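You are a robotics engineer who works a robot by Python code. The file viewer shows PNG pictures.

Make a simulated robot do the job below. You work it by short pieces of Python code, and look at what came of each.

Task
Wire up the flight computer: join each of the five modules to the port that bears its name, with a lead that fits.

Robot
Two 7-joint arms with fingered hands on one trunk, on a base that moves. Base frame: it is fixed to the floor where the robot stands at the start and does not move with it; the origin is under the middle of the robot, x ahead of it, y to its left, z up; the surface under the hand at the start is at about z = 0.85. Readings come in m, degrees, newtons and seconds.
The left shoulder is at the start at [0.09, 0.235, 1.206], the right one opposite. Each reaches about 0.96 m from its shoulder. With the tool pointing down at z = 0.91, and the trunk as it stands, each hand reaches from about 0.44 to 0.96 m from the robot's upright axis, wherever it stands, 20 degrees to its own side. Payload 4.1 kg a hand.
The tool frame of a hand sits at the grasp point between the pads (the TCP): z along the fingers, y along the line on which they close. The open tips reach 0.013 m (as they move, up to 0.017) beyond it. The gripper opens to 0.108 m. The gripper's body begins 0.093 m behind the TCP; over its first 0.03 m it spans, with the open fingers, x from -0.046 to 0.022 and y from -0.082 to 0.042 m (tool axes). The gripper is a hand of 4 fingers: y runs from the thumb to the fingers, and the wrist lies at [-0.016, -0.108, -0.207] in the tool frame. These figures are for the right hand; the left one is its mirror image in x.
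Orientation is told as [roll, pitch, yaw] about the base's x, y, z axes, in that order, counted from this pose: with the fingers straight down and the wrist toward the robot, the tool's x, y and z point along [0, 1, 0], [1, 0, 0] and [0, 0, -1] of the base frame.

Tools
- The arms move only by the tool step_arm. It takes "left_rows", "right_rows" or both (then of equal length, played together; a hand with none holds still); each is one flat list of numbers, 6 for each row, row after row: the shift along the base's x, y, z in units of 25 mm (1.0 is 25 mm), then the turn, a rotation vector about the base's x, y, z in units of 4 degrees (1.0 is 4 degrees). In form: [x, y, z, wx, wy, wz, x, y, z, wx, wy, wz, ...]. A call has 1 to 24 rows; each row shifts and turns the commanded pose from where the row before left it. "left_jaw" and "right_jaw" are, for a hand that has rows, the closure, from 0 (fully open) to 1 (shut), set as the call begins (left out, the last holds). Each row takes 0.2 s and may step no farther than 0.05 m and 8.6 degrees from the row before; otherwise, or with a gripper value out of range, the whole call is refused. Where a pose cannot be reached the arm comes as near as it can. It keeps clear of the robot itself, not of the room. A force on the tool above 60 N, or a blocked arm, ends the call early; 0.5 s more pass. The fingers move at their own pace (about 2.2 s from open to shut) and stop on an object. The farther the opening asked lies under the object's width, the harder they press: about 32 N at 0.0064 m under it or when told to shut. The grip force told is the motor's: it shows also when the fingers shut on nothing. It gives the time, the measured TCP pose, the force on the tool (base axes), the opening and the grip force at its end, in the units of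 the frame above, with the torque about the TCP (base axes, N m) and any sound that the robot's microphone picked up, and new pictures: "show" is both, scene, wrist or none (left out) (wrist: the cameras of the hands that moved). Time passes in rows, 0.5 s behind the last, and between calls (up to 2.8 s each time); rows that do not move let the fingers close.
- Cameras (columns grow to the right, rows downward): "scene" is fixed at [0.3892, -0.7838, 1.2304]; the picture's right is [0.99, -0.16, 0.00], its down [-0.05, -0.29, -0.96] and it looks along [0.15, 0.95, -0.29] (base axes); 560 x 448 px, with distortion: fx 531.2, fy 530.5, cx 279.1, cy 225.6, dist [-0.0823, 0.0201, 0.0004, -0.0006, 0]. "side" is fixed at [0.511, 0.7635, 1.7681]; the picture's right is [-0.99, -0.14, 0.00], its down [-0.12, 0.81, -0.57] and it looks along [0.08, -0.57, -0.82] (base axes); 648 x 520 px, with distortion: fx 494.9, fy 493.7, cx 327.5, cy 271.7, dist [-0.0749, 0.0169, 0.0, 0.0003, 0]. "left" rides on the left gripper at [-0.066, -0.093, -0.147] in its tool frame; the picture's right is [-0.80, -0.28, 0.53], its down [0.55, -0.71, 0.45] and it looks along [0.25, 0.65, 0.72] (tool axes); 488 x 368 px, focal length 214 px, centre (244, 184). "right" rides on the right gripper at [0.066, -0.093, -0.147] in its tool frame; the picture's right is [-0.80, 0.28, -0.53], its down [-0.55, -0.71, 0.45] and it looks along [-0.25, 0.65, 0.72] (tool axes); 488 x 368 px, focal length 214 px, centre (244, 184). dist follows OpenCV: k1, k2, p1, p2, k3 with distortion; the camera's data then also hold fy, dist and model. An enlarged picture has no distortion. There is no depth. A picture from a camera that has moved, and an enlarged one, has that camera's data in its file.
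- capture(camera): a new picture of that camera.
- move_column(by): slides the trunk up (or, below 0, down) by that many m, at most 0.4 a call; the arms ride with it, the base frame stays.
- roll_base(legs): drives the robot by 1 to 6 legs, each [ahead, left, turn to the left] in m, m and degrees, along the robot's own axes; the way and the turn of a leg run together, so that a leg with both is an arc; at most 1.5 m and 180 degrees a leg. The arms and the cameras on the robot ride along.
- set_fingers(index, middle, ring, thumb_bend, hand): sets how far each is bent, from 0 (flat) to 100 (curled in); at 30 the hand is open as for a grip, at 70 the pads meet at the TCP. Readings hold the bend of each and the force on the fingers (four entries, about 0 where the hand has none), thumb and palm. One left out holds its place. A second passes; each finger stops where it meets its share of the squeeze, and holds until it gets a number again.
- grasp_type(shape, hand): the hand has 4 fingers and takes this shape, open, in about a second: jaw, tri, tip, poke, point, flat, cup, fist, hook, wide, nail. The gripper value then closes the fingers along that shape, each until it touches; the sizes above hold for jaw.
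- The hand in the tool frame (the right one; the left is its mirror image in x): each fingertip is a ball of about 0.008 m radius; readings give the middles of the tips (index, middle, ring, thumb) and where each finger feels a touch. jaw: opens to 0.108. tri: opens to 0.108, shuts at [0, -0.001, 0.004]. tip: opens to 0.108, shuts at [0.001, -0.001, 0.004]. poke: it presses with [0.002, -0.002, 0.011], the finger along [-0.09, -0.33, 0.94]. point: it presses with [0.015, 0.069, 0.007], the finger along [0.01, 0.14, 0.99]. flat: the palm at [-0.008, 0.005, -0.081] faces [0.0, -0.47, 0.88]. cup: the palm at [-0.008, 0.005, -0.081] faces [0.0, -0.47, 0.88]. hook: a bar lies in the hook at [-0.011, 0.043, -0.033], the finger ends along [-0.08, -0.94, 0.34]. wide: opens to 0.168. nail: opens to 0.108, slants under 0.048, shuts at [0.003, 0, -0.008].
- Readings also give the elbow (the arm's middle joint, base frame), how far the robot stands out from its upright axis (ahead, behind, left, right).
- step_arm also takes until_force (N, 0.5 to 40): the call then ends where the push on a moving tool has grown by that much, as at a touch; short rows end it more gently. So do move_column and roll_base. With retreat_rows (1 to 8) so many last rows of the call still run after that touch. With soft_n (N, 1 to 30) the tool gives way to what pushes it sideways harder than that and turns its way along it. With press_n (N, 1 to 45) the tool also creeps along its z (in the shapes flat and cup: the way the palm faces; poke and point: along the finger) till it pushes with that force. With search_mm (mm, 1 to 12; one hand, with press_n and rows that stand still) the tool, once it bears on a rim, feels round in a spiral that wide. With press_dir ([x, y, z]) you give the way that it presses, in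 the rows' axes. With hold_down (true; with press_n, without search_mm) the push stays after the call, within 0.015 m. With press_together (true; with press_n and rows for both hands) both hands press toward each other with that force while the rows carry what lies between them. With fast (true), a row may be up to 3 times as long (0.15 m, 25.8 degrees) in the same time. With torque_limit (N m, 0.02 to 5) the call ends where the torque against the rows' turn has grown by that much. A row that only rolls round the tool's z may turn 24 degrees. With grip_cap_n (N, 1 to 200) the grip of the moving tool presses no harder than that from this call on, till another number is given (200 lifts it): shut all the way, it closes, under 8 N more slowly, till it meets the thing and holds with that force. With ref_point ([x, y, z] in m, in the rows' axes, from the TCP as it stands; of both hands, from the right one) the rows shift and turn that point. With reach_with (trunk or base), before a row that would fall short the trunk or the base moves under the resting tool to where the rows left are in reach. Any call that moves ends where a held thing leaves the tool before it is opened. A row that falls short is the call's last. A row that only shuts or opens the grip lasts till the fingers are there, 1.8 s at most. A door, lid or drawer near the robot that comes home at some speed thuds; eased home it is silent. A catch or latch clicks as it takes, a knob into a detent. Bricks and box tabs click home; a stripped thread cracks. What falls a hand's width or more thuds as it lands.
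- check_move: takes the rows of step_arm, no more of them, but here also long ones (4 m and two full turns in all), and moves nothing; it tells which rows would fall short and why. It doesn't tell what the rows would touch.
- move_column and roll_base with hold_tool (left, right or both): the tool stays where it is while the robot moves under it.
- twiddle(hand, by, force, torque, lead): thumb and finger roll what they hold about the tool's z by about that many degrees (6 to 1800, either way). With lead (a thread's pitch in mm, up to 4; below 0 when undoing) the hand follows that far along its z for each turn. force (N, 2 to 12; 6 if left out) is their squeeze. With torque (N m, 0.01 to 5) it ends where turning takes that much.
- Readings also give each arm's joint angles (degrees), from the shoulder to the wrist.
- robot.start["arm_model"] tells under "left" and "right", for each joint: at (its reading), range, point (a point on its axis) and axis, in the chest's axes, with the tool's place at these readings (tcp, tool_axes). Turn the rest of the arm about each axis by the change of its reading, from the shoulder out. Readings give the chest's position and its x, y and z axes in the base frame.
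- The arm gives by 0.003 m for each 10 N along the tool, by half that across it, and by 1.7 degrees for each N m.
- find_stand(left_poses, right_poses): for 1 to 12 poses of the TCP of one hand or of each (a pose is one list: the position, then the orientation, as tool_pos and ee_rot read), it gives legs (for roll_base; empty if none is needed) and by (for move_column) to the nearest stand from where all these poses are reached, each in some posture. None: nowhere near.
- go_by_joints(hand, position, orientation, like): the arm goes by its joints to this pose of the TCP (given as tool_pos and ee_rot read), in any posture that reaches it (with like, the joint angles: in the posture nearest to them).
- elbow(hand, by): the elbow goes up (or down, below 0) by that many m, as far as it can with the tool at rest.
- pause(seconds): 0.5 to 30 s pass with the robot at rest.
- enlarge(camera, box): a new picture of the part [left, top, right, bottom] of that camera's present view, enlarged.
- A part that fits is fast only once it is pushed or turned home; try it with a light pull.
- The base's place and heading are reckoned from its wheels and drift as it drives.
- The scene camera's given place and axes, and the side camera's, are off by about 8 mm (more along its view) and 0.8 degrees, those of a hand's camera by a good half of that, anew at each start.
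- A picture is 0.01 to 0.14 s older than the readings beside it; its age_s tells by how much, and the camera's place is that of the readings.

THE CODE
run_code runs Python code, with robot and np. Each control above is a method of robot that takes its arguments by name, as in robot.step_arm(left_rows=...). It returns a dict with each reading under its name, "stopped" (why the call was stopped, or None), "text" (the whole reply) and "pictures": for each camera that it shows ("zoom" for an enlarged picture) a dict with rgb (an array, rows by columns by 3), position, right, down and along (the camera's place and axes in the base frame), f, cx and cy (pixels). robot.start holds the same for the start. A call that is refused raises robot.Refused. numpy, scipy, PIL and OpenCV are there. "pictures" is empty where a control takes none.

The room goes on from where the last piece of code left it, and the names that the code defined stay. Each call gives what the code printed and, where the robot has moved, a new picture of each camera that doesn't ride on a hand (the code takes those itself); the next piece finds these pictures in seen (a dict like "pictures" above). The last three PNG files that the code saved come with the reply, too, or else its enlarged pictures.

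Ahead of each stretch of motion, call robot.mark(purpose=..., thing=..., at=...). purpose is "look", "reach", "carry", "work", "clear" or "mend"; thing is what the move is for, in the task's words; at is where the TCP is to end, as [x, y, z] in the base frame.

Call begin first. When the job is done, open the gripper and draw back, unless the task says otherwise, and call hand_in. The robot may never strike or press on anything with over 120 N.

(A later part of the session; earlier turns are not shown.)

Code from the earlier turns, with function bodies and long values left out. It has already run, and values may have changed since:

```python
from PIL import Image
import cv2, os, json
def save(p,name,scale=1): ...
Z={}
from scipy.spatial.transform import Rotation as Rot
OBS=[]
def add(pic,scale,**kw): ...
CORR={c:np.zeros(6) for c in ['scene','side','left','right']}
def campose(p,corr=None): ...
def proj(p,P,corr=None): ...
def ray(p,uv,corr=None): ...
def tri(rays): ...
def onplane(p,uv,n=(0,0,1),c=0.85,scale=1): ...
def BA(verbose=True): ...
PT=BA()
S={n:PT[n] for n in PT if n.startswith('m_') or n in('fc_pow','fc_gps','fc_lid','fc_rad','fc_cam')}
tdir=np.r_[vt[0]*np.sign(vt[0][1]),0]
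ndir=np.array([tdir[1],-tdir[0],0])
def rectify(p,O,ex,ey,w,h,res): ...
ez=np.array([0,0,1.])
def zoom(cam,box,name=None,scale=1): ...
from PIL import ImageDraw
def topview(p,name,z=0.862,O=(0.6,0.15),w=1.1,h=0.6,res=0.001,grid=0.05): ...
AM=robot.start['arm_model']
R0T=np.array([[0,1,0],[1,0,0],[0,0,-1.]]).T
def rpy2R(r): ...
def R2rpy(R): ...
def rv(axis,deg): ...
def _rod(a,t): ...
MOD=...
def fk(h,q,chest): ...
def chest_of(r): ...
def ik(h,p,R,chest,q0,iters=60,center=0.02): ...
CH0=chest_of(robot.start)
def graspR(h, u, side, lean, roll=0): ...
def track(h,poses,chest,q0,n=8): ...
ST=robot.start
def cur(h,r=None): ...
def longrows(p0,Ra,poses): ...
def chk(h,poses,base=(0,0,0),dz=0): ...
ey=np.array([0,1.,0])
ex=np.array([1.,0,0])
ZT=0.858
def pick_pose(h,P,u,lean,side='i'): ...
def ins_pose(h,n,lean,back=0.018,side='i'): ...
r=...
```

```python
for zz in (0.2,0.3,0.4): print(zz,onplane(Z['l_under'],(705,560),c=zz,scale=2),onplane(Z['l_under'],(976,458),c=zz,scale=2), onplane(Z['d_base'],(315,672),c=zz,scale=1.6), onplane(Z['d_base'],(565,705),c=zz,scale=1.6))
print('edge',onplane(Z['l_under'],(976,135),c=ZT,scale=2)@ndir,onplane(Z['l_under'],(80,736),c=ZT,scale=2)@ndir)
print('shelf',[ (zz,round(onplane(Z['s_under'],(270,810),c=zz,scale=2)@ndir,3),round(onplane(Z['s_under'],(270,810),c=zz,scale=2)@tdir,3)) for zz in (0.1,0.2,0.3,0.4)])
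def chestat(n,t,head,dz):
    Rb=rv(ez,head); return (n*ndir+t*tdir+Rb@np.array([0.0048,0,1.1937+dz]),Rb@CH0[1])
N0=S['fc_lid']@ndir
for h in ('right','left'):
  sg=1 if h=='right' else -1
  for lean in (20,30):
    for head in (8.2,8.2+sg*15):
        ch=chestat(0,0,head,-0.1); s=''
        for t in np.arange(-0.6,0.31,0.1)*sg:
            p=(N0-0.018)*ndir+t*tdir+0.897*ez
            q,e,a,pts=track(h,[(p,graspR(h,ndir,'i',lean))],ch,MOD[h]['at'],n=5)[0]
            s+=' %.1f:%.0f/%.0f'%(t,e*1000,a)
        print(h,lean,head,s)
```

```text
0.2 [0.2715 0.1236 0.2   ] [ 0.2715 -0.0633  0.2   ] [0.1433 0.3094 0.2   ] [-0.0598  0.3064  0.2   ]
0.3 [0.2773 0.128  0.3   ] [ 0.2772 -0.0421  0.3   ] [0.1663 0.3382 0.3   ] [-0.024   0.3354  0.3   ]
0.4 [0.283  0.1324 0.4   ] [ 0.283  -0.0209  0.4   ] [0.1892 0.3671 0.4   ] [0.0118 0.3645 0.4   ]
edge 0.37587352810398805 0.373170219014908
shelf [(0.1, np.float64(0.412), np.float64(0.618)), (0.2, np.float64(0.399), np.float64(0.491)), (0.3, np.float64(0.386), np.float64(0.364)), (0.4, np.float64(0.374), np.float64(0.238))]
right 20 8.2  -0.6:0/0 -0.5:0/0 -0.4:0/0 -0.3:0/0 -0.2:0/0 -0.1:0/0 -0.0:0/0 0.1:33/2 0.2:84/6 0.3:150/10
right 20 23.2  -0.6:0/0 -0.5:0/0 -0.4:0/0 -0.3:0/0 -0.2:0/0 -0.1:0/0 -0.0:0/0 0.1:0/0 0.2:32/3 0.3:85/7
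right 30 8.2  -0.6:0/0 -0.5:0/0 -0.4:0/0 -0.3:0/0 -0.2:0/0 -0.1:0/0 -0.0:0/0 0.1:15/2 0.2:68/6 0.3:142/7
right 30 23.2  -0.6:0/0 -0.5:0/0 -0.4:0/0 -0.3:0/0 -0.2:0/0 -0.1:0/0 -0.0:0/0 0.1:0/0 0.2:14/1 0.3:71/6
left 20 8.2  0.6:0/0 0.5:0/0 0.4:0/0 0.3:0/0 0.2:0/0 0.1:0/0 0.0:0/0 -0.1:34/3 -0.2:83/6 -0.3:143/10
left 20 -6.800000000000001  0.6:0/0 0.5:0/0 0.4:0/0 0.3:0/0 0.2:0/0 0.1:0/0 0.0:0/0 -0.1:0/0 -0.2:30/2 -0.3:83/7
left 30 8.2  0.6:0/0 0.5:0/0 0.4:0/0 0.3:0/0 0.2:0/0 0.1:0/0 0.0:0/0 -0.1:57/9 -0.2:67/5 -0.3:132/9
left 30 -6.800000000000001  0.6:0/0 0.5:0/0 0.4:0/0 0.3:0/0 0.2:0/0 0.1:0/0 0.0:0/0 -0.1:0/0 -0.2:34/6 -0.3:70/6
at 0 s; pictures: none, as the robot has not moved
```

```python
def basexy(n,t): v=n*ndir+t*tdir; return v[0],v[1]
def short(r):
    t=r['text'].split('\n')[0]; return t[:230]
RED={'rA':np.array([0.552,-0.1205,0.865]),'rB':np.array([0.5111,-0.125,0.865])}; PT.update(RED)
for tb in (0.0,0.15,0.33):
    b=(*basexy(0.04,tb),8.2); print('== t_base',tb)
    for n,u in [('wA',ey),('k1',ey),('k4',ey),('rB',ey)]:
        print(' R',n,short(chk('right',[pick_pose('right',PT[n],u,20)],base=b,dz=-0.08)))
    up=lambda P:(P[0]+[0,0,0.08],P[1])
    print(' R yel',short(chk('right',[up(ins_pose('right','m_cam',20,0.1)),up(pick_pose('right',PT['yA'],-tdir,20)),pick_pose('right',PT['yA'],-tdir,20),up(ins_pose('right','m_lid',20,0.1)),ins_pose('right','m_lid',20)],base=b,dz=-0.08)))
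    print(' L yel',short(chk('left',[pick_pose('left',PT['yA'],-tdir,20),ins_pose('left','fc_lid',20)],base=b,dz=-0.08)))
    for n in ['m_gps','m_pow','fc_pow','fc_lid','m_rad','m_lid']:
        print(' R ins',n,short(chk('right',[up(ins_pose('right',n,20,0.1)),ins_pose('right',n,20)],base=b,dz=-0.08)))
```

```text
== t_base 0.0
 R wA right hand would fall short: row 1 (row 1: the arm would meet the other arm; short by 0.066 m and 3.0 degrees; the last pose is in reach with the trunk moved by 0.05 m; with reach_with the robot looks for a place from which the ro
 R k1 right hand would fall short: row 1 (row 1: the arm would meet the other arm; short by 0.174 m and 6.0 degrees; another posture of the arm reaches the last pose; with reach_with the robot looks for a place from which the rows are i
 R k4 right hand would fall short: row 1 (row 1: the arm would meet the other arm; short by 0.249 m and 8.0 degrees; no clear posture reaches the last pose from here; it does with the base 0.0 m ahead and 0.1 to the left; it does with t
 R rB every row is in reach
 R yel every row is in reach
 L yel every row is in reach
 R ins m_gps right hand would fall short: row 1, 2 (row 1: the arm would meet the robot's body; short by 0.187 m and 29.0 degrees; no clear posture reaches the last pose from here; it does with the base 0.0 m ahead and 0.45 to the left; with r
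 R ins m_pow right hand would fall short: row 1, 2 (row 1: the arm would meet the robot's body; short by 0.085 m and 16.0 degrees; no clear posture reaches the last pose from here; it does with the base 0.141 m ahead and 0.141 to the left and 
 R ins fc_pow right hand would fall short: row 2 (row 2: the arm is stretched; short by 0.076 m and 0.0 degrees; no clear posture reaches the last pose from here; it does with the base 0.071 m ahead and 0.071 to the left; it does with the tool 
 R ins fc_lid every row is in reach
 R ins m_rad every row is in reach
 R ins m_lid every row is in reach
== t_base 0.15
 R wA every row is in reach
 R k1 every row is in reach
 R k4 right hand would fall short: row 1 (row 1: the arm would meet the other arm; short by 0.048 m and 2.0 degrees; another posture of the arm reaches the last pose; with reach_with the robot looks for a place from which the rows are i
 R rB every row is in reach
 R yel every row is in reach
 L yel left hand would fall short: row 2 (row 2: the arm would meet the other arm; short by 0.226 m and 85.0 degrees; the last pose is in reach with the trunk moved by -0.1 m; with reach_with the robot looks for a place from which the ro
 R ins m_gps right hand would fall short: row 1, 2 (row 1: the arm would meet the robot's body; short by 0.073 m and 14.0 degrees; no clear posture reaches the last pose from here; it does with the base 0.141 m ahead and 0.141 to the left and 
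 R ins m_pow right hand would fall short: row 2 (row 2: the arm is stretched; short by 0.054 m and 0.0 degrees; no clear posture reaches the last pose from here; it does with the base 0.1 m ahead and 0.0 to the left; it does with the tool turn
 R ins fc_pow every row is in reach
 R ins fc_lid every row is in reach
 R ins m_rad every row is in reach
 R ins m_lid every row is in reach
== t_base 0.33
 R wA every row is in reach
 R k1 every row is in reach
 R k4 every row is in reach
 R rB every row is in reach
 R yel every row is in reach
 L yel left hand would fall short: row 1, 2 (row 1: the arm would meet the other arm; short by 0.307 m and 9.0 degrees; no clear posture reaches the last pose from here; it does with the base 0.141 m ahead and -0.141 to the left and the 
 R ins m_gps right hand would fall short: row 2 (row 2: joint 4 at its end (1 is at the shoulder); short by 0.006 m and 0.0 degrees; another posture of the arm reaches the last pose; with reach_with the robot looks for a place from which the r
 R ins m_pow every row is in reach
 R ins fc_pow every row is in reach
 R ins fc_lid every row is in reach
 R ins m_rad every row is in reach
 R ins m_lid every row is in reach
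at 0 s; pictures: scene, side
```

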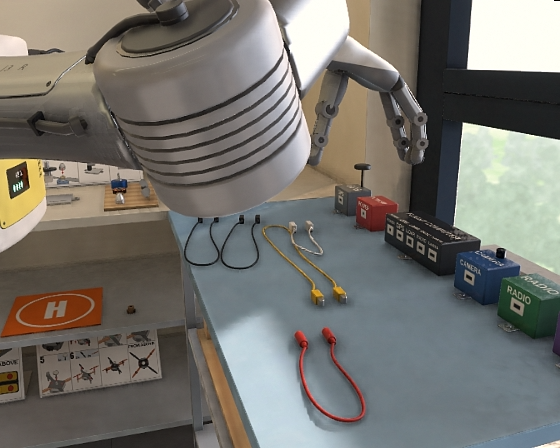

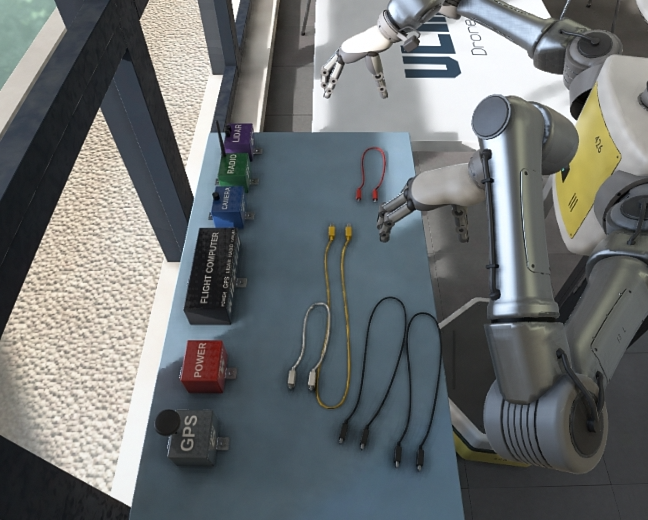

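```python
Z['s_left']=zoom('scene',[0,130,400,448],'a.png',2)
Z['l_left']=zoom('left',[0,180,250,368],'b.png',2)
```

```text
at 0 s; pictures: a.png, b.png
```

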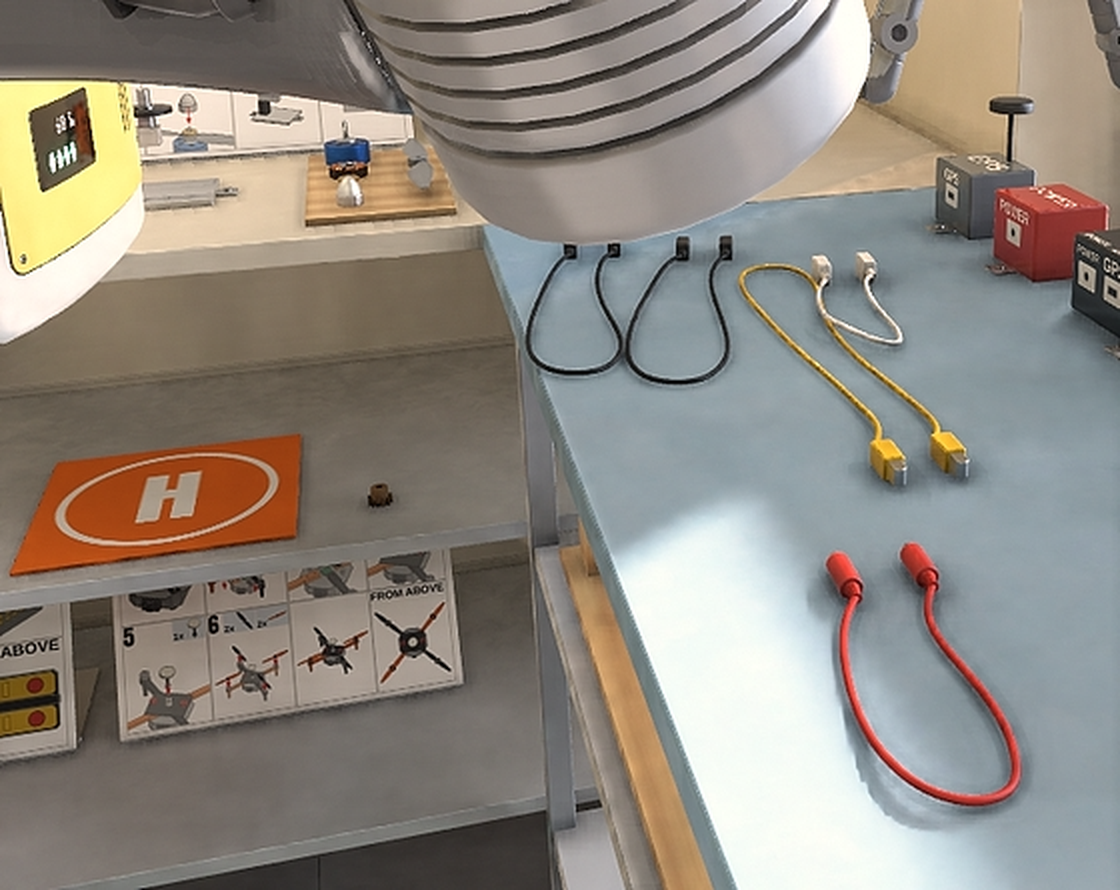

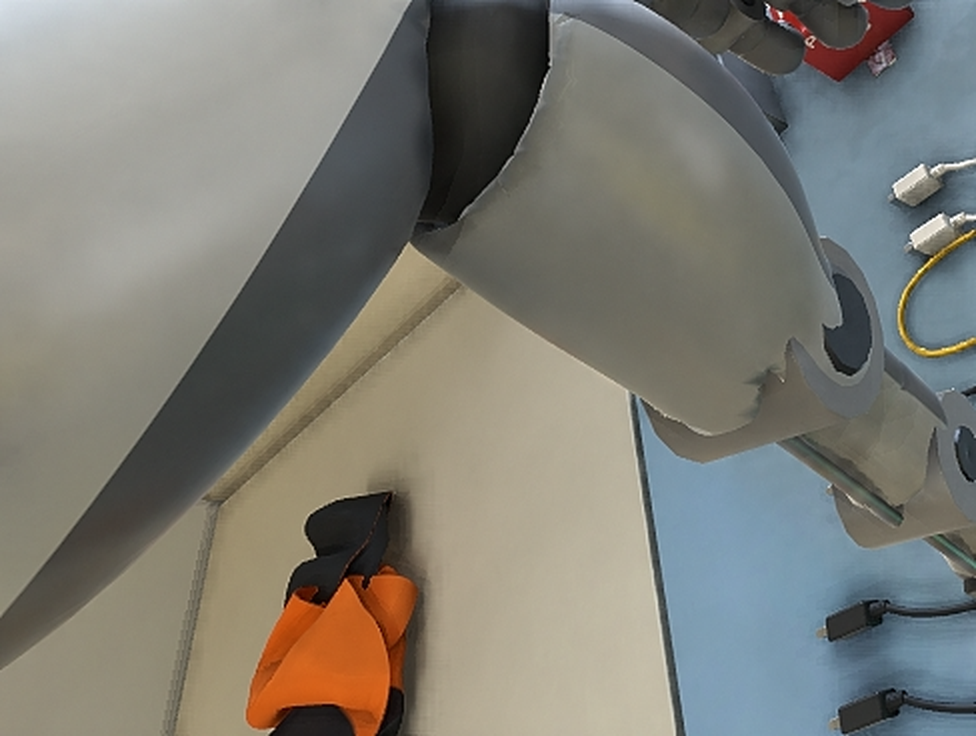

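```python
def nt(P): return np.round([P@ndir,P@tdir,P[2]],3)
print('table end',nt(onplane(Z['l_left'],(633,395),c=ZT,scale=2)),nt(onplane(Z['l_left'],(682,736),c=ZT,scale=2)),nt(onplane(Z['s_left'],(760,204),c=ZT,scale=2)),nt(onplane(Z['s_left'],(484,227),c=ZT,scale=2)))
for zz in (0.8,0.85,0.86): print('bench edge',zz,nt(onplane(Z['s_left'],(145,257),c=zz,scale=2)),nt(onplane(Z['s_left'],(480,227),c=zz,scale=2)))
for tt in (0.7,0.75,0.8,0.9):
    print('shelves at t',tt,[nt(onplane(Z['s_left'],uv,n=tdir,c=tt,scale=2)) for uv in [(0,592),(520,522),(145,257),(60,880),(540,797)]])
print('wall foot',nt(onplane(Z['l_left'],(215,502),c=0.85,scale=2)),nt(onplane(Z['l_left'],(170,730),c=0.85,scale=2)))
```

```text
table end [0.705 0.588 0.858] [0.49  0.59  0.858] [0.66  0.577 0.858] [0.376 0.575 0.858]
bench edge 0.8 [0.035 0.778 0.8  ] [0.388 0.789 0.8  ]
bench edge 0.85 [0.061 0.596 0.85 ] [0.374 0.606 0.85 ]
bench edge 0.86 [0.066 0.56  0.86 ] [0.371 0.569 0.86 ]
shelves at t 0.7 [array([-0.14 ,  0.7  ,  0.471]), array([0.403, 0.7  , 0.469]), array([0.046, 0.7  , 0.822]), array([-0.134,  0.7  ,  0.104]), array([0.405, 0.7  , 0.093])]
shelves at t 0.75 [array([-0.153,  0.75 ,  0.445]), array([0.407, 0.75 , 0.443]), array([0.039, 0.75 , 0.808]), array([-0.147,  0.75 ,  0.067]), array([0.409, 0.75 , 0.055])]
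shelves at t 0.8 [array([-0.167,  0.8  ,  0.42 ]), array([0.411, 0.8  , 0.418]), array([0.032, 0.8  , 0.794]), array([-0.16,  0.8 ,  0.03]), array([0.414, 0.8  , 0.018])]
shelves at t 0.9 [array([-0.193,  0.9  ,  0.37 ]), array([0.42 , 0.9  , 0.368]), array([0.017, 0.9  , 0.767]), array([-0.187,  0.9  , -0.045]), array([ 0.423,  0.9  , -0.057])]
wall foot [0.968 1.211 0.85 ] [0.759 1.211 0.85 ]
at 0 s; pictures: none, as the robot has not moved
```

```python
DIM={'w':dict(L=.028,W=.021,T=.011,l=.012,w=.014,t=.0045),'k':dict(L=.028,W=.016,T=.011,l=.012,w=.012,t=.0045),'y':dict(L=.028,W=.015,T=.0135,l=.015,w=.0117,t=.008),'r':dict(L=.028,W=.014,T=.014,l=.011,w=.0055,t=.0055)}
# plug frame: origin = body centre, x forward (tip), y along the wide side, z along the thin side
def boxedges(x0,x1,hy,hz):
    V=np.array([[x,y,z] for x in(x0,x1) for y in(-hy,hy) for z in(-hz,hz)])
    return [(V[i],V[j]) for i in range(8) for j in range(i) if bin(i^j).count('1')==1]
def plugedges(k):
    d=DIM[k]; E=[]
    if k=='r':
        a=np.linspace(0,2*np.pi,17)
        for x,r in[(-d['L']/2,d['W']/2),(d['L']/2,d['W']/2),(d['L']/2,d['w']/2),(d['L']/2+d['l']-0.0015,d['w']/2)]:
            V=np.c_[np.full(17,x),r*np.cos(a),r*np.sin(a)]; E+=[(V[i],V[i+1]) for i in range(16)]
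        E.append((np.array([d['L']/2,0,0]),np.array([d['L']/2+d['l'],0,0])))
    else:
        E=boxedges(-d['L']/2,d['L']/2,d['W']/2,d['T']/2)+boxedges(d['L']/2,d['L']/2+d['l'],d['w']/2,d['t']/2)
    E.append((np.array([-d['L']/2,0,0]),np.array([-d['L']/2-0.012,0,0])))
    return E
def overlay(p,plugs=(),pts=(),segs=(),scale=2,name=None,crop=None):
    im=Image.fromarray(np.asarray(p['rgb']).astype(np.uint8)); im=im.resize((int(im.width*scale),int(im.height*scale)),Image.BICUBIC); d=ImageDraw.Draw(im)
    for k,c,R in plugs:
        for a,b in plugedges(k):
            uv=proj(p,np.array([c+R@a,c+R@b]))*scale; d.line([tuple(uv[0]),tuple(uv[1])],fill=(0,255,0))
    for a,b in segs:
        uv=proj(p,np.array([a,b]))*scale; d.line([tuple(uv[0]),tuple(uv[1])],fill=(0,255,255))
    for P in pts:
        u,v=proj(p,P)*scale; d.line([(u-5,v),(u+5,v)],fill=(255,0,255)); d.line([(u,v-5),(u,v+5)],fill=(255,0,255))
    if crop is not None:
        u,v=proj(p,crop[0])*scale; w,h=crop[1:]; im=im.crop((int(u-w/2),int(v-h/2),int(u+w/2),int(v+h/2)))
    if name: im.save(name)
    return im
def plugR(yaw,roll=0,pitch=0): return rv(ez,yaw)@rv(ey,-pitch)@rv(ex,roll)
def grid(ims,cols,name):
    w=max(i.width for i in ims);h=max(i.height for i in ims); G=Image.new('RGB',(w*cols,h*((len(ims)+cols-1)//cols)))
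    for i,im in enumerate(ims): G.paste(im,((i%cols)*w,(i//cols)*h))
    G.save(name)
ZT=0.858
PL={}
for n,yaw in dict(wA=93,wB=93,k1=84,k2=85,k3=92,k4=92,yA=-83,yB=-83).items():
    k=n[0]; PL[n]=(k,np.array([PT[n][0],PT[n][1],PT[n][2]-DIM[k]['W']/2]),plugR(yaw,90))
ims=[overlay(Z[p],[PL[n]],crop=(PL[n][1],380,380)) for n,ps in [('wA',['s_wh','l_wh','d_wh']),('yB',['s_yel','l_yel','d_yr'])] for p in ps]+[overlay(Z[p],[PL[n]],crop=(PL[n][1],380,380)) for n,p in [('k1','s_blk'),('k3','l_blk'),('k3','d_blk')]]
grid(ims,3,'a.png')
```

```text
at 0 s; pictures: a.png
```

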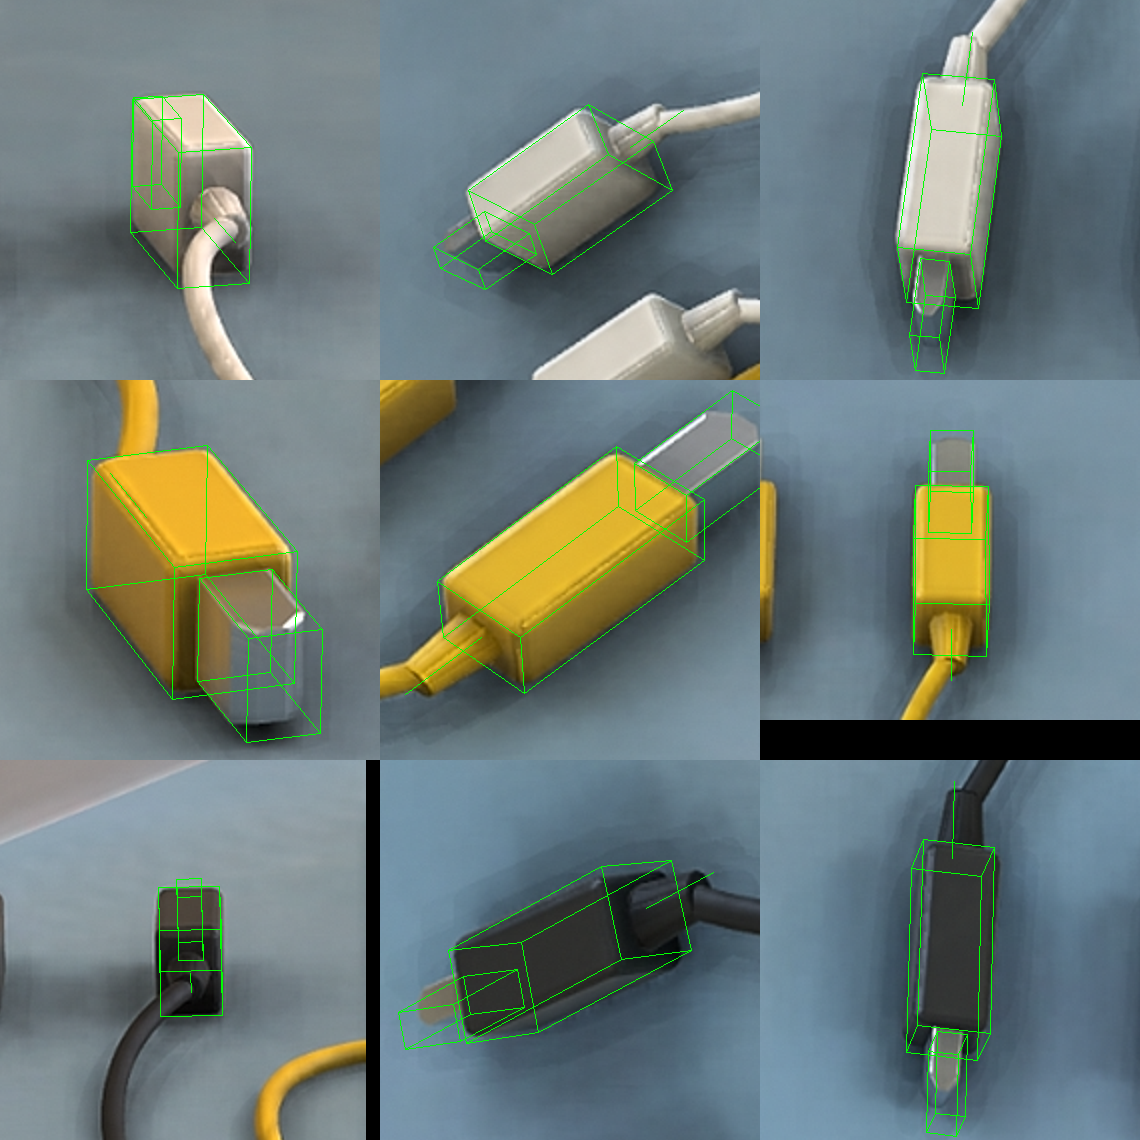

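```python
DIM['w'].update(W=.020,l=.010); DIM['k'].update(l=.011); DIM['y'].update(l=.014)
ZT=0.8577
LOG=[]
def rep(r,h='right',full=False):
    global ST
    ST=r; LOG.append(r)
    print('t',r['clock'],'stopped',r['stopped'],'| pos',np.array(r[h+'_tool_pos']),'rot',r[h+'_ee_rot'],'F',r[h+'_contact_force'],'T',r[h+'_wrist_torque'],'w',r[h+'_width'],'grip',r[h+'_finger_force'])
    known=set(robot.start.keys())
    for k in r:
        if k not in known: print('   ',k,':',r[k])
    if full: print(r['text'])
    return r
robot.mark(purpose='reach',thing='white lead (CAMERA), first plug',at=[0.635,0.392,0.875])
r=rep(robot.roll_base(legs=[[0.032,0.185,8.2]]),full=True)
r=rep(robot.grasp_type(shape='tip',hand='right'),full=True)
```

```text
t 2.2 stopped None | pos [0.6172 0.1149 1.1264] rot [-0.1, 0.1, 8.8] F [-0.2, 0.1, 0.1] T [0.03, 0.0, -0.01] w 0.1076 grip 0.1
clock: 2.2
left_tool_pos: [0.4034, 0.489, 1.1699]
left_ee_rot: [-0.1, 0.1, 8.8]
left_contact_force: [-0.1, -0.7, 0.1]
left_wrist_torque: [-0.01, -0.01, -0.01]
left_width: 0.1074
left_finger_force: 0.0
left_shape: jaw
left_bend: [30.0, 30.0, 30.0, 30.0]
left_finger forces: [0.1, 0.0, 0.0, 0.1, 0.0, 0.0]
left_fingertips: [[-0.0088, 0.0607, 0.004], [0.0104, 0.061, 0.0045], [0.0278, 0.0619, 0.0002], [0.0066, -0.0605, 0.0021]]
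left_joint angles: [66.8, 76.0, -19.1, 133.3, -94.0, 106.2, -113.1]
left_elbow: [0.2228, 0.7885, 1.2481]
right_tool_pos: [0.6172, 0.1149, 1.1264]
right_ee_rot: [-0.1, 0.1, 8.8]
right_contact_force: [-0.2, 0.1, 0.1]
right_wrist_torque: [0.03, 0.0, -0.01]
right_width: 0.1076
right_finger_force: 0.1
right_shape: jaw
right_bend: [30.0, 30.0, 30.0, 30.0]
right_finger forces: [0.0, 0.0, 0.1, 0.0, 0.0, 0.0]
right_fingertips: [[0.0085, 0.061, 0.0037], [-0.01, 0.0615, 0.0036], [-0.0274, 0.0613, -0.0005], [-0.0072, -0.0608, 0.002]]
right_joint angles: [72.9, 58.4, -37.4, 112.5, -114.6, 100.4, -120.9]
right_elbow: [0.4734, -0.2311, 1.2149]
trunk travel left (down, up): [-0.7, 0.24]
robot x, y, heading: [0.0195, 0.191, 8.7]
stands out: [0.661, 0.289, 0.636, 0.56]
chest position: [0.0231, 0.1906, 1.1941]
chest axes: [[0.9883, 0.1522, -0.0037], [-0.1522, 0.9884, -0.0002], [0.0036, 0.0008, 1.0]]
t 3.1 stopped None | pos [0.6172 0.1146 1.1264] rot [-0.1, 0.1, 8.8] F [0.0, -0.1, 0.2] T [0.01, -0.01, -0.04] w 0.1039 grip 0.0
clock: 3.1
left_tool_pos: [0.4035, 0.4888, 1.1698]
left_ee_rot: [0.0, 0.2, 8.7]
left_contact_force: [0.3, 0.3, -0.3]
left_wrist_torque: [-0.01, 0.0, 0.03]
left_width: 0.1074
left_finger_force: 0.0
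left_shape: jaw
left_bend: [30.0, 30.0, 30.0, 30.0]
left_finger forces: [0.0, 0.0, 0.0, 0.1, 0.1, 0.0]
left_fingertips: [[-0.0088, 0.0607, 0.004], [0.0104, 0.061, 0.0045], [0.0278, 0.0619, 0.0002], [0.0066, -0.0605, 0.0021]]
left_joint angles: [66.8, 76.0, -19.1, 133.3, -94.0, 106.3, -113.1]
left_elbow: [0.2228, 0.7885, 1.2481]
right_tool_pos: [0.6172, 0.1146, 1.1264]
right_ee_rot: [-0.1, 0.1, 8.8]
right_contact_force: [0.0, -0.1, 0.2]
right_wrist_torque: [0.01, -0.01, -0.04]
right_width: 0.1039
right_finger_force: 0.0
right_shape: tip
right_bend: [32.0, 90.0, 93.0, 31.0]
right_finger forces: [0.1, 0.0, 0.1, 0.0, 0.0, 0.1]
right_fingertips: [[0.0001, 0.0588, 0.0034], [-0.0097, -0.0036, -0.0457], [-0.0264, -0.0081, -0.0572], [-0.0072, -0.0608, 0.002]]
right_joint angles: [72.9, 58.4, -37.4, 112.5, -114.6, 100.4, -120.9]
right_elbow: [0.4741, -0.2265, 1.2198]
trunk travel left (down, up): [-0.7, 0.24]
robot x, y, heading: [0.0195, 0.1908, 8.6]
stands out: [0.647, 0.289, 0.637, 0.56]
chest position: [0.023, 0.1906, 1.1941]
chest axes: [[0.9884, 0.152, -0.0037], [-0.152, 0.9884, -0.0004], [0.0036, 0.001, 1.0]]
at 3 s; pictures: scene, side
```

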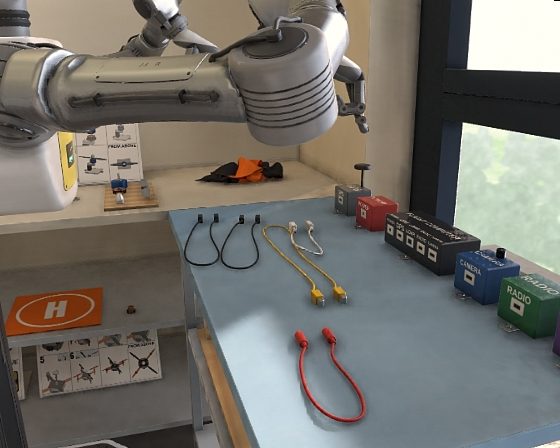

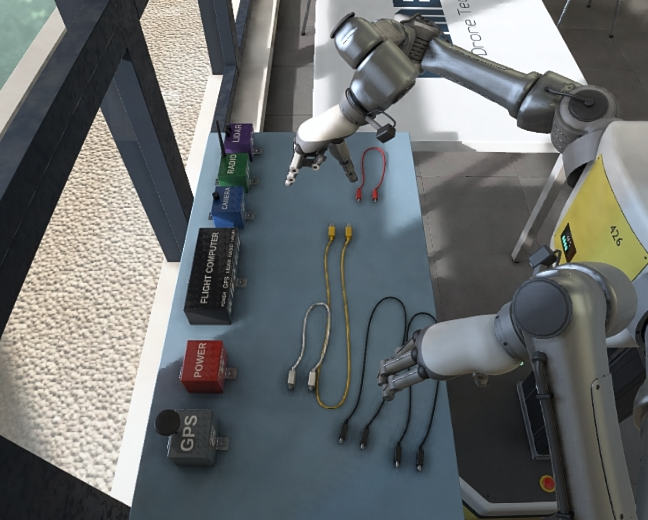

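```python
from scipy.sparse import lil_matrix
STATION=1
for k in Z: Z[k].setdefault('st',0); Z[k].setdefault('pose',Z[k]['cam']+'0')
Z['s_rh']['cam']='scene'
SE2={0:np.zeros(3),1:np.zeros(3)}   # correction of each stand's reckoned frame; stand 1 is the world
PERT={}
def nominal(p):
    R=np.array([p['right'],p['down'],p['along']]).T
    u,_,vt=np.linalg.svd(R); return np.array(p['position'],float),u@vt
def compose(t,R,c,se2,pert):
    t2=t+R@c[:3]; R2=R@Rot.from_rotvec(c[3:]).as_matrix()
    if pert is not None: t2=t2+pert[:3]; R2=Rot.from_rotvec(pert[3:]).as_matrix()@R2
    Rz=_rod(ez,se2[2]); return Rz@t2+np.array([se2[0],se2[1],0]),Rz@R2
def campose(p,corr=None):
    t,R=nominal(p); hand=p['cam'] in('left','right')
    return compose(t,R,CORR[p['cam']],SE2[p.get('st',STATION) if hand else 0],PERT.get(p.get('pose')) if hand else None)
def zoom(cam,box,name=None,scale=1):
    z=robot.enlarge(camera=cam,box=[int(round(b)) for b in box])['pictures']['zoom']; z['cam']=cam; z['st']=STATION
    z['pose']=cam+'0' if cam in('scene','side') else cam+'@%.1f'%ST['clock']
    if name: save(z,name,scale)
    return z
def cap(cam):
    z=robot.capture(camera=cam)['pictures'][cam]; z['cam']=cam; z['st']=STATION
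    z['pose']=cam+'0' if cam in('scene','side') else cam+'@%.1f'%ST['clock']; return z
def zoomat(cam,P,mag=6,full=None):
    f=full or cap(cam); H,W=f['rgb'].shape[:2]; u,v=proj(f,P); w,h=W/mag,H/mag
    if not(-w/4<u<W+w/4 and -h/4<v<H+h/4) or (P-campose(f)[0])@campose(f)[1][:,2]<0.02: return None
    u=np.clip(u,w/2,W-w/2); v=np.clip(v,h/2,H-h/2)
    return zoom(cam,[u-w/2,v-h/2,u+w/2,v+h/2])
def gray(im): return im.astype(np.float32)@np.array([.35,.4,.25],np.float32)
LM={}
RES=0.00025
def mklm(name,pic,P,e1,e2,w,h):
    LM[name]=dict(e1=e1,e2=e2,w=w,h=h,T=gray(rectify(Z[pic],P,e1,e2,w,h,RES))); PT[name]=np.array(P)
    if not any(o[0]==pic and o[1]==name for o in OBS): OBS.append((pic,name,proj(Z[pic],P)))
def synth(kind):
    n=8; im=np.zeros((int(0.024/RES)*n,int(0.032/RES)*n),np.float32); H,W=im.shape
    y,x=(np.mgrid[:H,:W]+.5)*RES/n; x-=0.016;y-=0.012
    r=0.002; d=np.hypot(np.maximum(np.abs(x)-0.014+r,0),np.maximum(np.abs(y)-0.010+r,0)); im[d<r]=1
    hw,hh=dict(gps=(.0066,.0029),rad=(.0066,.0029),lid=(.0065,.0046),cam=(.0076,.0029),pow=(0,0))[kind]
    im[(np.hypot(x,y)<.00335) if kind=='pow' else (np.abs(x)<hw)&(np.abs(y)<hh)]=0
    return cv2.GaussianBlur(cv2.resize(im,(W//n,H//n),interpolation=cv2.INTER_AREA),(0,0),1.0)*200
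for n in S: LM[n]=dict(e1=-tdir,e2=-ez,w=0.032,h=0.024,T=synth(n.split('_')[1]))
ZTOP=0.9197
for name,pic,uv,w,h in [('t_gps','d_gps',(350,585),.06,.032),('t_pow','d_gps',(415,170),.07,.022),('t_cam','d_cam',(358,580),.07,.02),('t_rad','d_cam',(398,343),.07,.025),('t_lid','d_cam',(432,130),.07,.022),
    ('t_f1','d_fc',(355,515),.07,.022),('t_f2','d_fc',(410,210),.07,.022),('t_p1','d_fc',(478,583),.04,.012),('t_p3','d_fc',(510,355),.04,.012),('t_p5','d_fc',(541,147),.04,.011)]:
    mklm(name,pic,onplane(Z[pic],uv,c=ZTOP,scale=1.6),-tdir,-ndir,w,h)
def match(p,name,search=0.006):
    L=LM[name]; P=PT[name]; m=int(search/RES); th,tw=L['T'].shape
    cs=np.array([P+a*L['e1']*L['w']/2+b*L['e2']*L['h']/2 for a in(-1,1) for b in(-1,1)])
    t,R=campose(p)
    if ((cs-t)@R[:,2]).min()<0.02: return None
    uv=proj(p,cs); H,W=p['rgb'].shape[:2]
    if uv.min()<0 or uv[:,0].max()>W or uv[:,1].max()>H: return None
    nrm=np.cross(L['e2'],L['e1']); d=(t-P)/np.linalg.norm(t-P)
    if d@nrm<0.2: return None
    im=gray(rectify(p,P,L['e1'],L['e2'],(tw+2*m+.01)*RES,(th+2*m+.01)*RES,RES))
    c=cv2.matchTemplate(cv2.GaussianBlur(im,(0,0),1),L['T'].astype(np.float32),cv2.TM_CCOEFF_NORMED)
    j,i=np.unravel_index(c.argmax(),c.shape)
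    if not(0<i<2*m and 0<j<2*m): return None
    di=0.5*(c[j,i-1]-c[j,i+1])/(c[j,i-1]-2*c[j,i]+c[j,i+1]); dj=0.5*(c[j-1,i]-c[j+1,i])/(c[j-1,i]-2*c[j,i]+c[j+1,i])
    Q=P+(i+di-m)*RES*L['e1']+(j+dj-m)*RES*L['e2']
    return proj(p,Q),float(c[j,i]),Q-P
def addmatch(key,names=None,search=0.006,thr=0.8,verbose=True):
    got=[]
    for n in names or LM:
        r=match(Z[key],n,search)
        if r and r[1]>thr:
            OBS[:]=[o for o in OBS if not(o[0]==key and o[1]==n)]; OBS.append((key,n,r[0])); got.append('%s:%.2f'%(n,r[1]))
    if verbose and got: print(key,' '.join(got))
    return got
def survey(cam,search=0.006,thr=0.8,names=None):
    f=cap(cam); got=[]
    for n in names or LM:
        dist=np.linalg.norm(PT[n]-campose(f)[0]); px=f['f']*(LM[n]['w']+0.02)/dist
        u,v=proj(f,PT[n]); ang=1+((u-f['cx'])**2+(v-f['cy'])**2)/f['f']**2
        z=zoomat(cam,PT[n],mag=float(np.clip(f['rgb'].shape[0]/(px*ang),1.5,6)),full=f)
        if z is None: continue
        key=z['pose']+':'+n; Z[key]=z; g=addmatch(key,[n],search,thr,False); got+=g
        if not g: del Z[key]
    print(cam,'survey',' '.join(got)); return got
def BA(verbose=True):
    cnt={}
    for o in OBS: cnt.setdefault(o[1],set()).add(Z[o[0]]['pose'])
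    names=sorted(n for n in cnt if len(cnt[n])>1); idx={n:i for i,n in enumerate(names)}
    obs=[o for o in OBS if o[1] in idx]
    poses=sorted({Z[o[0]]['pose'] for o in obs}); pi={n:i for i,n in enumerate(poses)}
    pp={Z[o[0]]['pose']:Z[o[0]] for o in obs}; nom=[nominal(pp[n]) for n in poses]
    cams=list(CORR); sts=sorted(SE2)
    o_se=24;o_z=o_se+3*len(sts);o_p=o_z+3;o_P=o_p+6*len(poses)
    xy=np.array([[(o[2][0]-Z[o[0]]['cx'])/Z[o[0]]['f'],(o[2][1]-Z[o[0]]['cy'])/Z[o[0]]['f']] for o in obs]); w=np.array([min(Z[o[0]]['f'],2500)/(0.5 if o[1] in LM else 1.0) for o in obs])
    oi=np.array([pi[Z[o[0]]['pose']] for o in obs]); oj=np.array([idx[o[1]] for o in obs])
    sig=np.r_[np.tile([.008]*3+[.012]*3,2),np.tile([.0035]*3+[.007]*3,2)]
    sig=np.r_[sig,np.concatenate([[1e-6]*3 if s==1 else [.006,.006,.01] for s in sts]),[1,1,1],np.tile([.0003]*3+[.001]*3,len(poses))]
    grp=[(idx[n],0 if n[-3:] in('_tl','_tr') else 1 if n in S else 2) for n in names if n[-3:] in('_tl','_tr') or n in S or n.startswith('t_')]
    gi=np.array([g[0] for g in grp]); gk=np.array([g[1] for g in grp])
    def res(x):
        T=[];RR=[]
        for i,n in enumerate(poses):
            p=pp[n]; hand=p['cam'] in('left','right'); ci=cams.index(p['cam']); si=sts.index(p['st'] if hand else 0)
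            t,R=compose(*nom[i],x[6*ci:6*ci+6],x[o_se+3*si:o_se+3*si+3],x[o_p+6*i:o_p+6*i+6] if hand else None); T.append(t);RR.append(R)
        T=np.array(T);RR=np.array(RR);P=x[o_P:].reshape(-1,3)
        q=np.einsum('ni,nij->nj',P[oj]-T[oi],RR[oi]); e=(q[:,:2]/q[:,2:]-xy)*w[:,None]
        pr=x[:o_P]/sig; pr[o_z:o_p]=0
        return np.r_[e.ravel(),pr,(P[gi,2]-x[o_z+gk])/0.0002]
    x0=np.r_[np.concatenate([CORR[c] for c in cams]),np.concatenate([SE2[s] for s in sts]),ZS,np.concatenate([PERT.get(n,np.zeros(6)) for n in poses]),np.concatenate([PT[n] for n in names])]
    x=x0.copy(); no=2*len(obs)
    for it in range(8):
        r0=res(x); J=np.zeros((len(r0),len(x)))
        for k in range(o_P):
            d=x.copy(); d[k]+=1e-7; J[:,k]=(res(d)-r0)/1e-7
        for a in range(3):
            d=x.copy(); d[o_P+a::3]+=1e-7; dr=(res(d)-r0)/1e-7
            J[np.arange(no),o_P+3*np.repeat(oj,2)+a]=dr[:no]; J[no+o_P+np.arange(len(gi)),o_P+3*gi+a]=dr[no+o_P:]
        ww=np.ones(len(r0)); ww[:no]=1/np.sqrt(1+(r0[:no]/2.5)**2) if it>1 else 1
        Hh=(J*ww[:,None]**2).T@J; dx=-np.linalg.solve(Hh+1e-3*np.eye(len(x)),(J*ww[:,None]**2).T@r0); x+=dx
        if it>2 and np.abs(dx).max()<2e-6: break
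    for i,c in enumerate(cams): CORR[c]=x[6*i:6*i+6].copy()
    for i,s in enumerate(sts): SE2[s]=x[o_se+3*i:o_se+3*i+3].copy()
    for i,n in enumerate(poses): PERT[n]=x[o_p+6*i:o_p+6*i+6].copy()
    ZS[:]=x[o_z:o_p]
    for n in names: PT[n]=x[o_P:].reshape(-1,3)[idx[n]].copy()
    for n in S: S[n]=PT[n]
    global ndir,tdir,ZT
    A=np.array(list(S.values())); c=A.mean(0); u,s_,vt=np.linalg.svd(A[:,:2]-c[:2]); tdir=np.r_[vt[0]*np.sign(vt[0][1]),0]; ndir=np.array([tdir[1],-tdir[0],0]); ZT=ZS[0]-0.0027
    r=res(x); sd=np.sqrt(np.diag(np.linalg.inv(Hh+1e-3*np.eye(len(x)))))
    if verbose:
        for i,c in enumerate(cams): print(c,np.round(CORR[c][:3]*1000,1),np.round(np.degrees(CORR[c][3:]),2),'sd',np.round(sd[6*i:6*i+3]*1000,1))
        print('se2',{s:np.round(SE2[s]*[1000,1000,57.3],2) for s in sts},'ZS',ZS,'sdz %.4f'%sd[o_z],'rms %.2f'%np.sqrt(np.mean(r[:no]**2)),'row %.2f'%np.degrees(np.arctan2(ndir[1],ndir[0])))
        big=[(o[0],o[1],np.round(r[2*i:2*i+2],1)) for i,o in enumerate(obs) if np.hypot(*r[2*i:2*i+2])>5]
        if big: print('big',big[:8])
ZS=np.array([0.8604,0.8924,ZTOP])
for key in ['s_fc','s_cam','s_pw','l_fc','l_cam','l_lid','r_fc','r_cam']: addmatch(key,search=0.004,thr=0.7)
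survey('right',search=0.012); survey('left',search=0.012)
BA()
grid([Image.fromarray(cap(c)['rgb']) for c in('left','right')],2,'a.png')
```

```text
s_fc fc_cam:0.97 fc_gps:0.98 fc_lid:0.97 fc_pow:0.98 fc_rad:0.97
s_cam m_cam:0.97 m_rad:0.97
s_pw fc_pow:0.98 m_gps:0.93 m_pow:0.95
l_fc fc_cam:0.97 fc_gps:0.98 fc_lid:0.97 fc_pow:0.98 fc_rad:0.97 t_f1:0.97 t_f2:0.97 t_p1:0.91 t_p3:0.93 t_p5:0.89
l_cam m_cam:0.96 m_rad:0.96 t_cam:0.98 t_rad:0.97
l_lid m_lid:0.94
r_fc fc_cam:0.94 fc_gps:0.95 fc_lid:0.94 fc_rad:0.94 t_f1:0.90 t_f2:0.90 t_p3:0.86 t_p5:0.76
r_cam m_cam:0.94 m_rad:0.93 t_cam:0.89 t_rad:0.90
right survey fc_cam:0.97 fc_gps:0.97 fc_lid:0.97 fc_pow:0.98 fc_rad:0.97 m_gps:0.91 m_pow:0.95 t_gps:0.95 t_pow:0.91 t_lid:0.80 t_f1:0.94 t_f2:0.95 t_p1:0.93 t_p3:0.94 t_p5:0.92
left survey fc_cam:0.98 fc_gps:0.98 fc_lid:0.98 fc_pow:0.98 fc_rad:0.97 m_gps:0.94 m_pow:0.96 t_gps:0.97 t_pow:0.96 t_f1:0.96 t_f2:0.96 t_p1:0.94 t_p3:0.94 t_p5:0.92
scene [-8.2 -9.1 -0.9] [-0.25 -0.53 -0.03] sd [4.  3.5 5.1]
side [ 7.5 -1.6 -6.3] [ 0.26 -0.09 -0.05] sd [4.2 3.2 5.2]
left [2.6 1.6 3.4] [ 0.01 -0.13  0.17] sd [2.4 2.5 2.3]
right [ 2.  -2.4  0.6] [ 0.04  0.68 -0.11] sd [2.4 2.5 2.4]
se2 {0: array([1.  , 1.31, 0.38]), 1: array([-0., -0., -0.])} ZS [0.8613 0.8934 0.9231] sdz 0.0038 rms 0.36 row 8.59
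at 3 s; pictures: a.png
```

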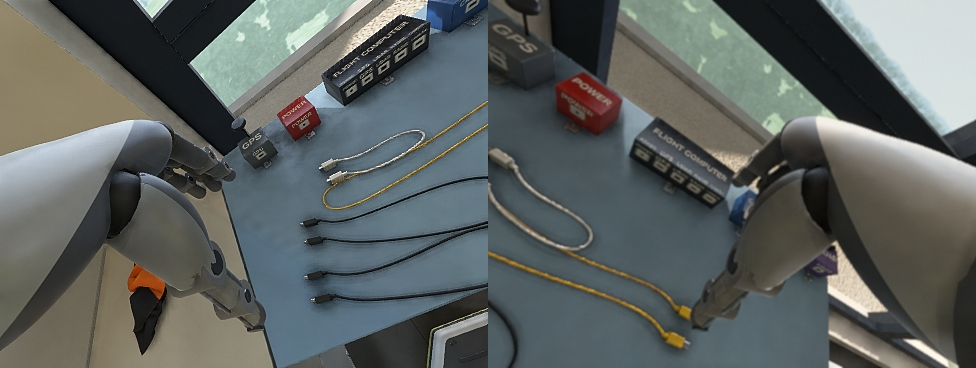

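```python
from scipy.interpolate import PchipInterpolator, CubicSpline
def path(p0,Ra,wps,v=0.032,w=6.0,nmin=3,ease=True):
    # smooth path through waypoints -> list of poses, one per row
    ps=[p0]+[np.array(a,float) for a,_ in wps]; Rs=[Ra]+[b for _,b in wps]
    ws=[Rot.from_matrix(Rs[i+1]@Rs[i].T).as_rotvec() for i in range(len(wps))]
    d=np.array([max(np.linalg.norm(ps[i+1]-ps[i])/v,np.degrees(np.linalg.norm(ws[i]))/w,0.3) for i in range(len(wps))]); s=np.r_[0,np.cumsum(d)]
    f=PchipInterpolator(s,np.array(ps)) if len(wps)>1 else (lambda x:ps[0]+(ps[1]-ps[0])*x/s[1])
    n=max(nmin,int(np.ceil(s[-1]+(2 if ease else 0))))
    vel=np.ones(n)
    if ease and n>=3:
        vel[0]=0.45;vel[-1]=0.3
        if n>=5: vel[1]=0.85;vel[-2]=0.7
    u=np.cumsum(vel)/vel.sum()*s[-1]; out=[]
    for x in u:
        i=min(np.searchsorted(s,x,side='right')-1,len(wps)-1); a=(x-s[i])/d[i]
        out.append((np.array(f(min(x,s[-1]))),Rot.from_rotvec(ws[i]*a).as_matrix()@Rs[i]))
    return out
def go(h,wps,v=0.032,w=6.0,nmin=3,ease=True,jaw=None,still=0,check=True,start=None,**kw):
    p0,Ra=start or cur(h); poses=path(p0,Ra,wps,v,w,nmin,ease); poses+= [poses[-1]]*still
    if check:
        c=robot.check_move(**{h+'_rows':longrows(p0,Ra,poses[::max(1,(len(poses)+19)//20)]+[poses[-1]])})
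        if 'every row is in reach' not in c['text']:
            print('NOT MOVED:',c['text']); raise RuntimeError('out of reach')
    for i in range(0,len(poses),24):
        a={h+'_rows':longrows(p0,Ra,poses[i:i+24])}
        if jaw is not None and i==0: a[h+'_jaw']=float(jaw)
        r=rep(robot.step_arm(**a,**kw),h); p0,Ra=poses[min(i+23,len(poses)-1)]
        if r['stopped']: break
    p,R=cur(h); print('   err mm',np.round((p-poses[-1][0])*1000,1),'deg',np.round(np.degrees(Rot.from_matrix(R@poses[-1][1].T).as_rotvec()),2),'rows',len(poses))
    return r
def tips(h,r=None):
    r=r or ST; p,R=cur(h,r); return p+np.array(r[h+'_fingertips'])@R.T
def udir(yaw): return np.array([np.cos(np.radians(yaw)),np.sin(np.radians(yaw)),0])
uA=udir(93.4); RA=graspR('right',uA,'i',20)
pre=np.array([PT['wA'][0]+0.004,PT['wA'][1]-0.006,0.925])
print(pre,R2rpy(RA))
r=go('right',[(np.array([0.63,0.33,1.0]),RA),(pre,RA)],jaw=0.68)
print(r['right_fingertips'],r['right_joint angles'])
survey('right',search=0.008); BA()
ims=[]
for c in('right','left','scene','side'):
    z=zoomat(c,PT['wA']+[0,0,0.02],mag={'right':1.3,'left':4,'scene':5,'side':5}[c]); Z['w1_'+c]=z
    ims.append(overlay(z,pts=list(tips('right'))+[PT['wA'],PT['wB']],scale=1.2 if c in('left','right') else 1))
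grid(ims,2,'a.png')
```

```text
[0.6298 0.394  0.925 ] [20.   0.   3.4]
t 6.8 stopped None | pos [0.6307 0.3918 0.926 ] rot [19.8, 0.0, 3.5] F [-1.2, 0.1, 0.0] T [0.0, -0.03, -0.04] w 0.0355 grip 0.1
    right joints allow a turn about the tool's z of : [320.0, -50.0]
   err mm [ 0.9 -2.2  1. ] deg [-0.2  -0.01  0.1 ] rows 13
[[-0.0003, 0.0243, 0.004], [-0.0091, -0.0034, -0.0492], [-0.0278, -0.0087, -0.0596], [-0.0016, -0.0257, 0.0036]] [64.6, 23.0, -52.3, 93.7, -145.1, 81.1, -97.1]
right survey m_gps:0.94 t_gps:0.96 t_pow:0.91
scene [-7.3 -9.9 -1.3] [-0.24 -0.55 -0.09] sd [3.4 3.2 3.7]
side [ 8.3 -3.  -6.6] [ 0.25 -0.15 -0.06] sd [3.9 1.8 2.2]
left [2.7 0.6 2.6] [ 0.03 -0.18  0.13] sd [2.1 2.  2.1]
right [ 3.1 -2.6  0.3] [ 0.12  0.68 -0.11] sd [1.8 2.3 2.4]
se2 {0: array([1.34, 1.34, 0.4 ]), 1: array([-0., -0., -0.])} ZS [0.8628 0.8949 0.9247] sdz 0.0030 rms 0.36 row 8.64
at 7 s; pictures: scene, side, a.png
```

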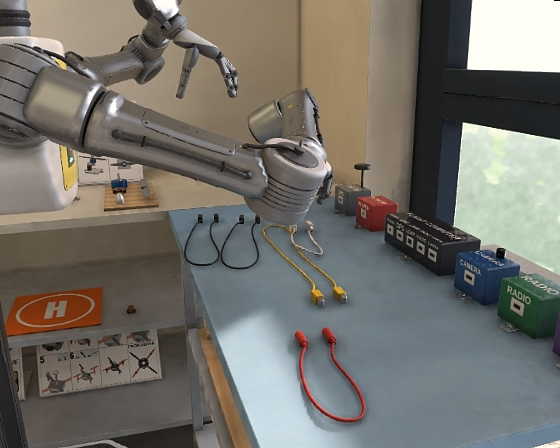

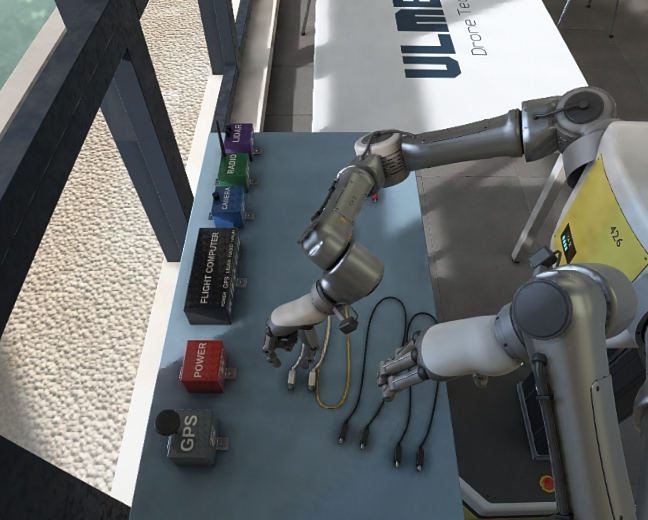

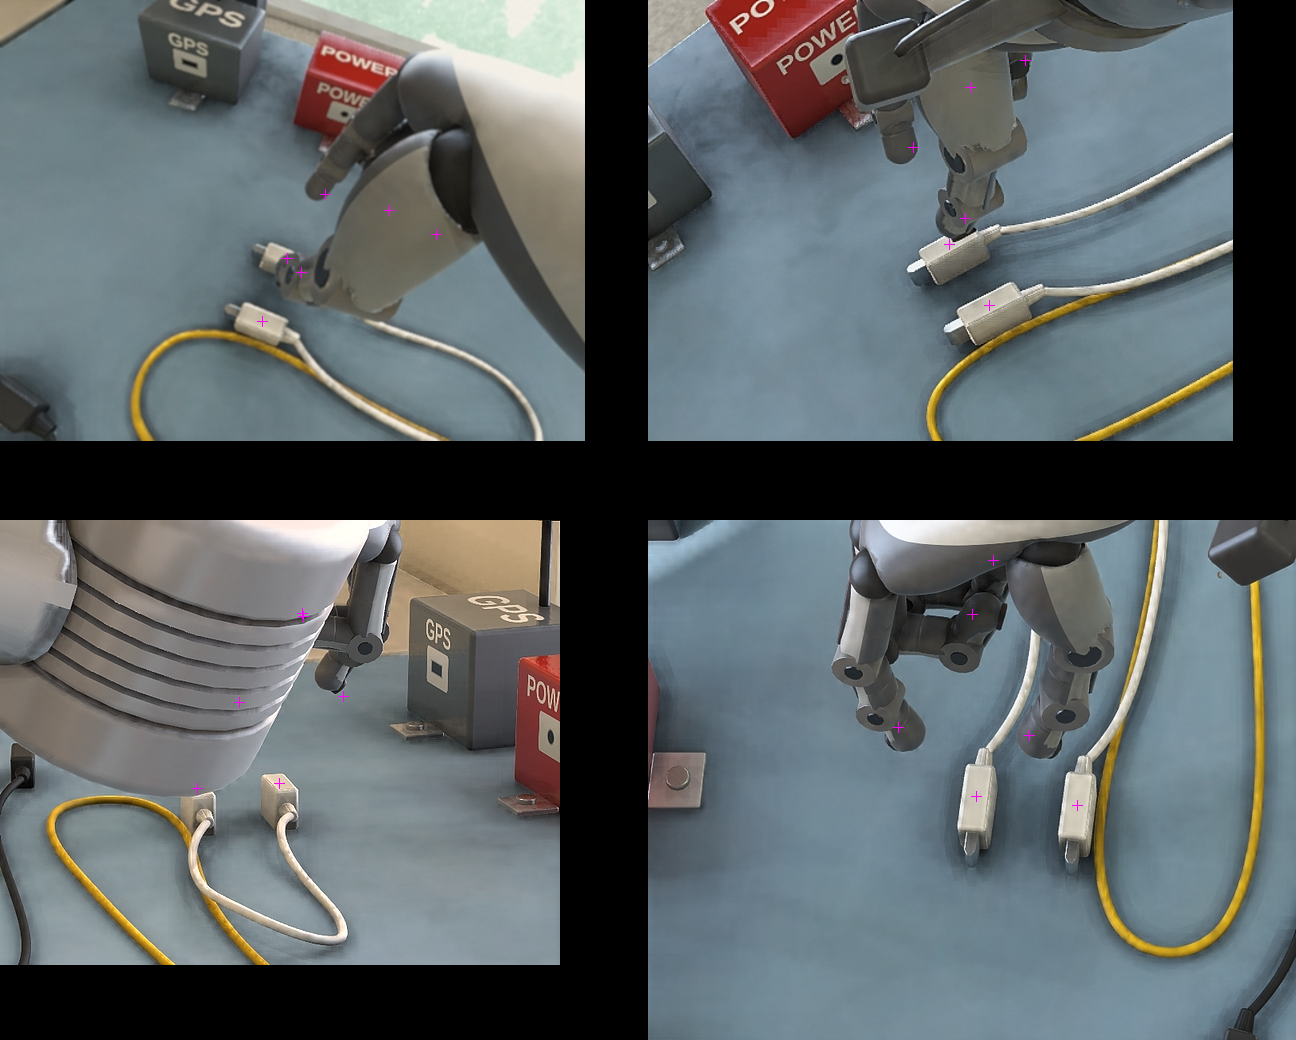

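```python
print(ST['right_elbow'],ST['chest position'])
T=tips('right'); ims=[]
for c in('right','left','scene','side'):
    z=zoomat(c,(T[0]+T[3])/2+[0,0,0.006],mag={'right':3,'left':6,'scene':6,'side':6}[c]); Z['f1_'+c]=z
    im=overlay(z,pts=[T[0],T[3]],scale=2)
    if c=='right': im.save('a.png')
    if c=='left': im.save('b.png')
    ims.append(im)
grid([ims[2].crop((400,200,900,700)),ims[3].crop((350,270,950,770))],2,'c.png')
```

```text
[0.5034, -0.0329, 1.0699] [0.0236, 0.1914, 1.1936]
at 7 s; pictures: a.png, b.png, c.png
```

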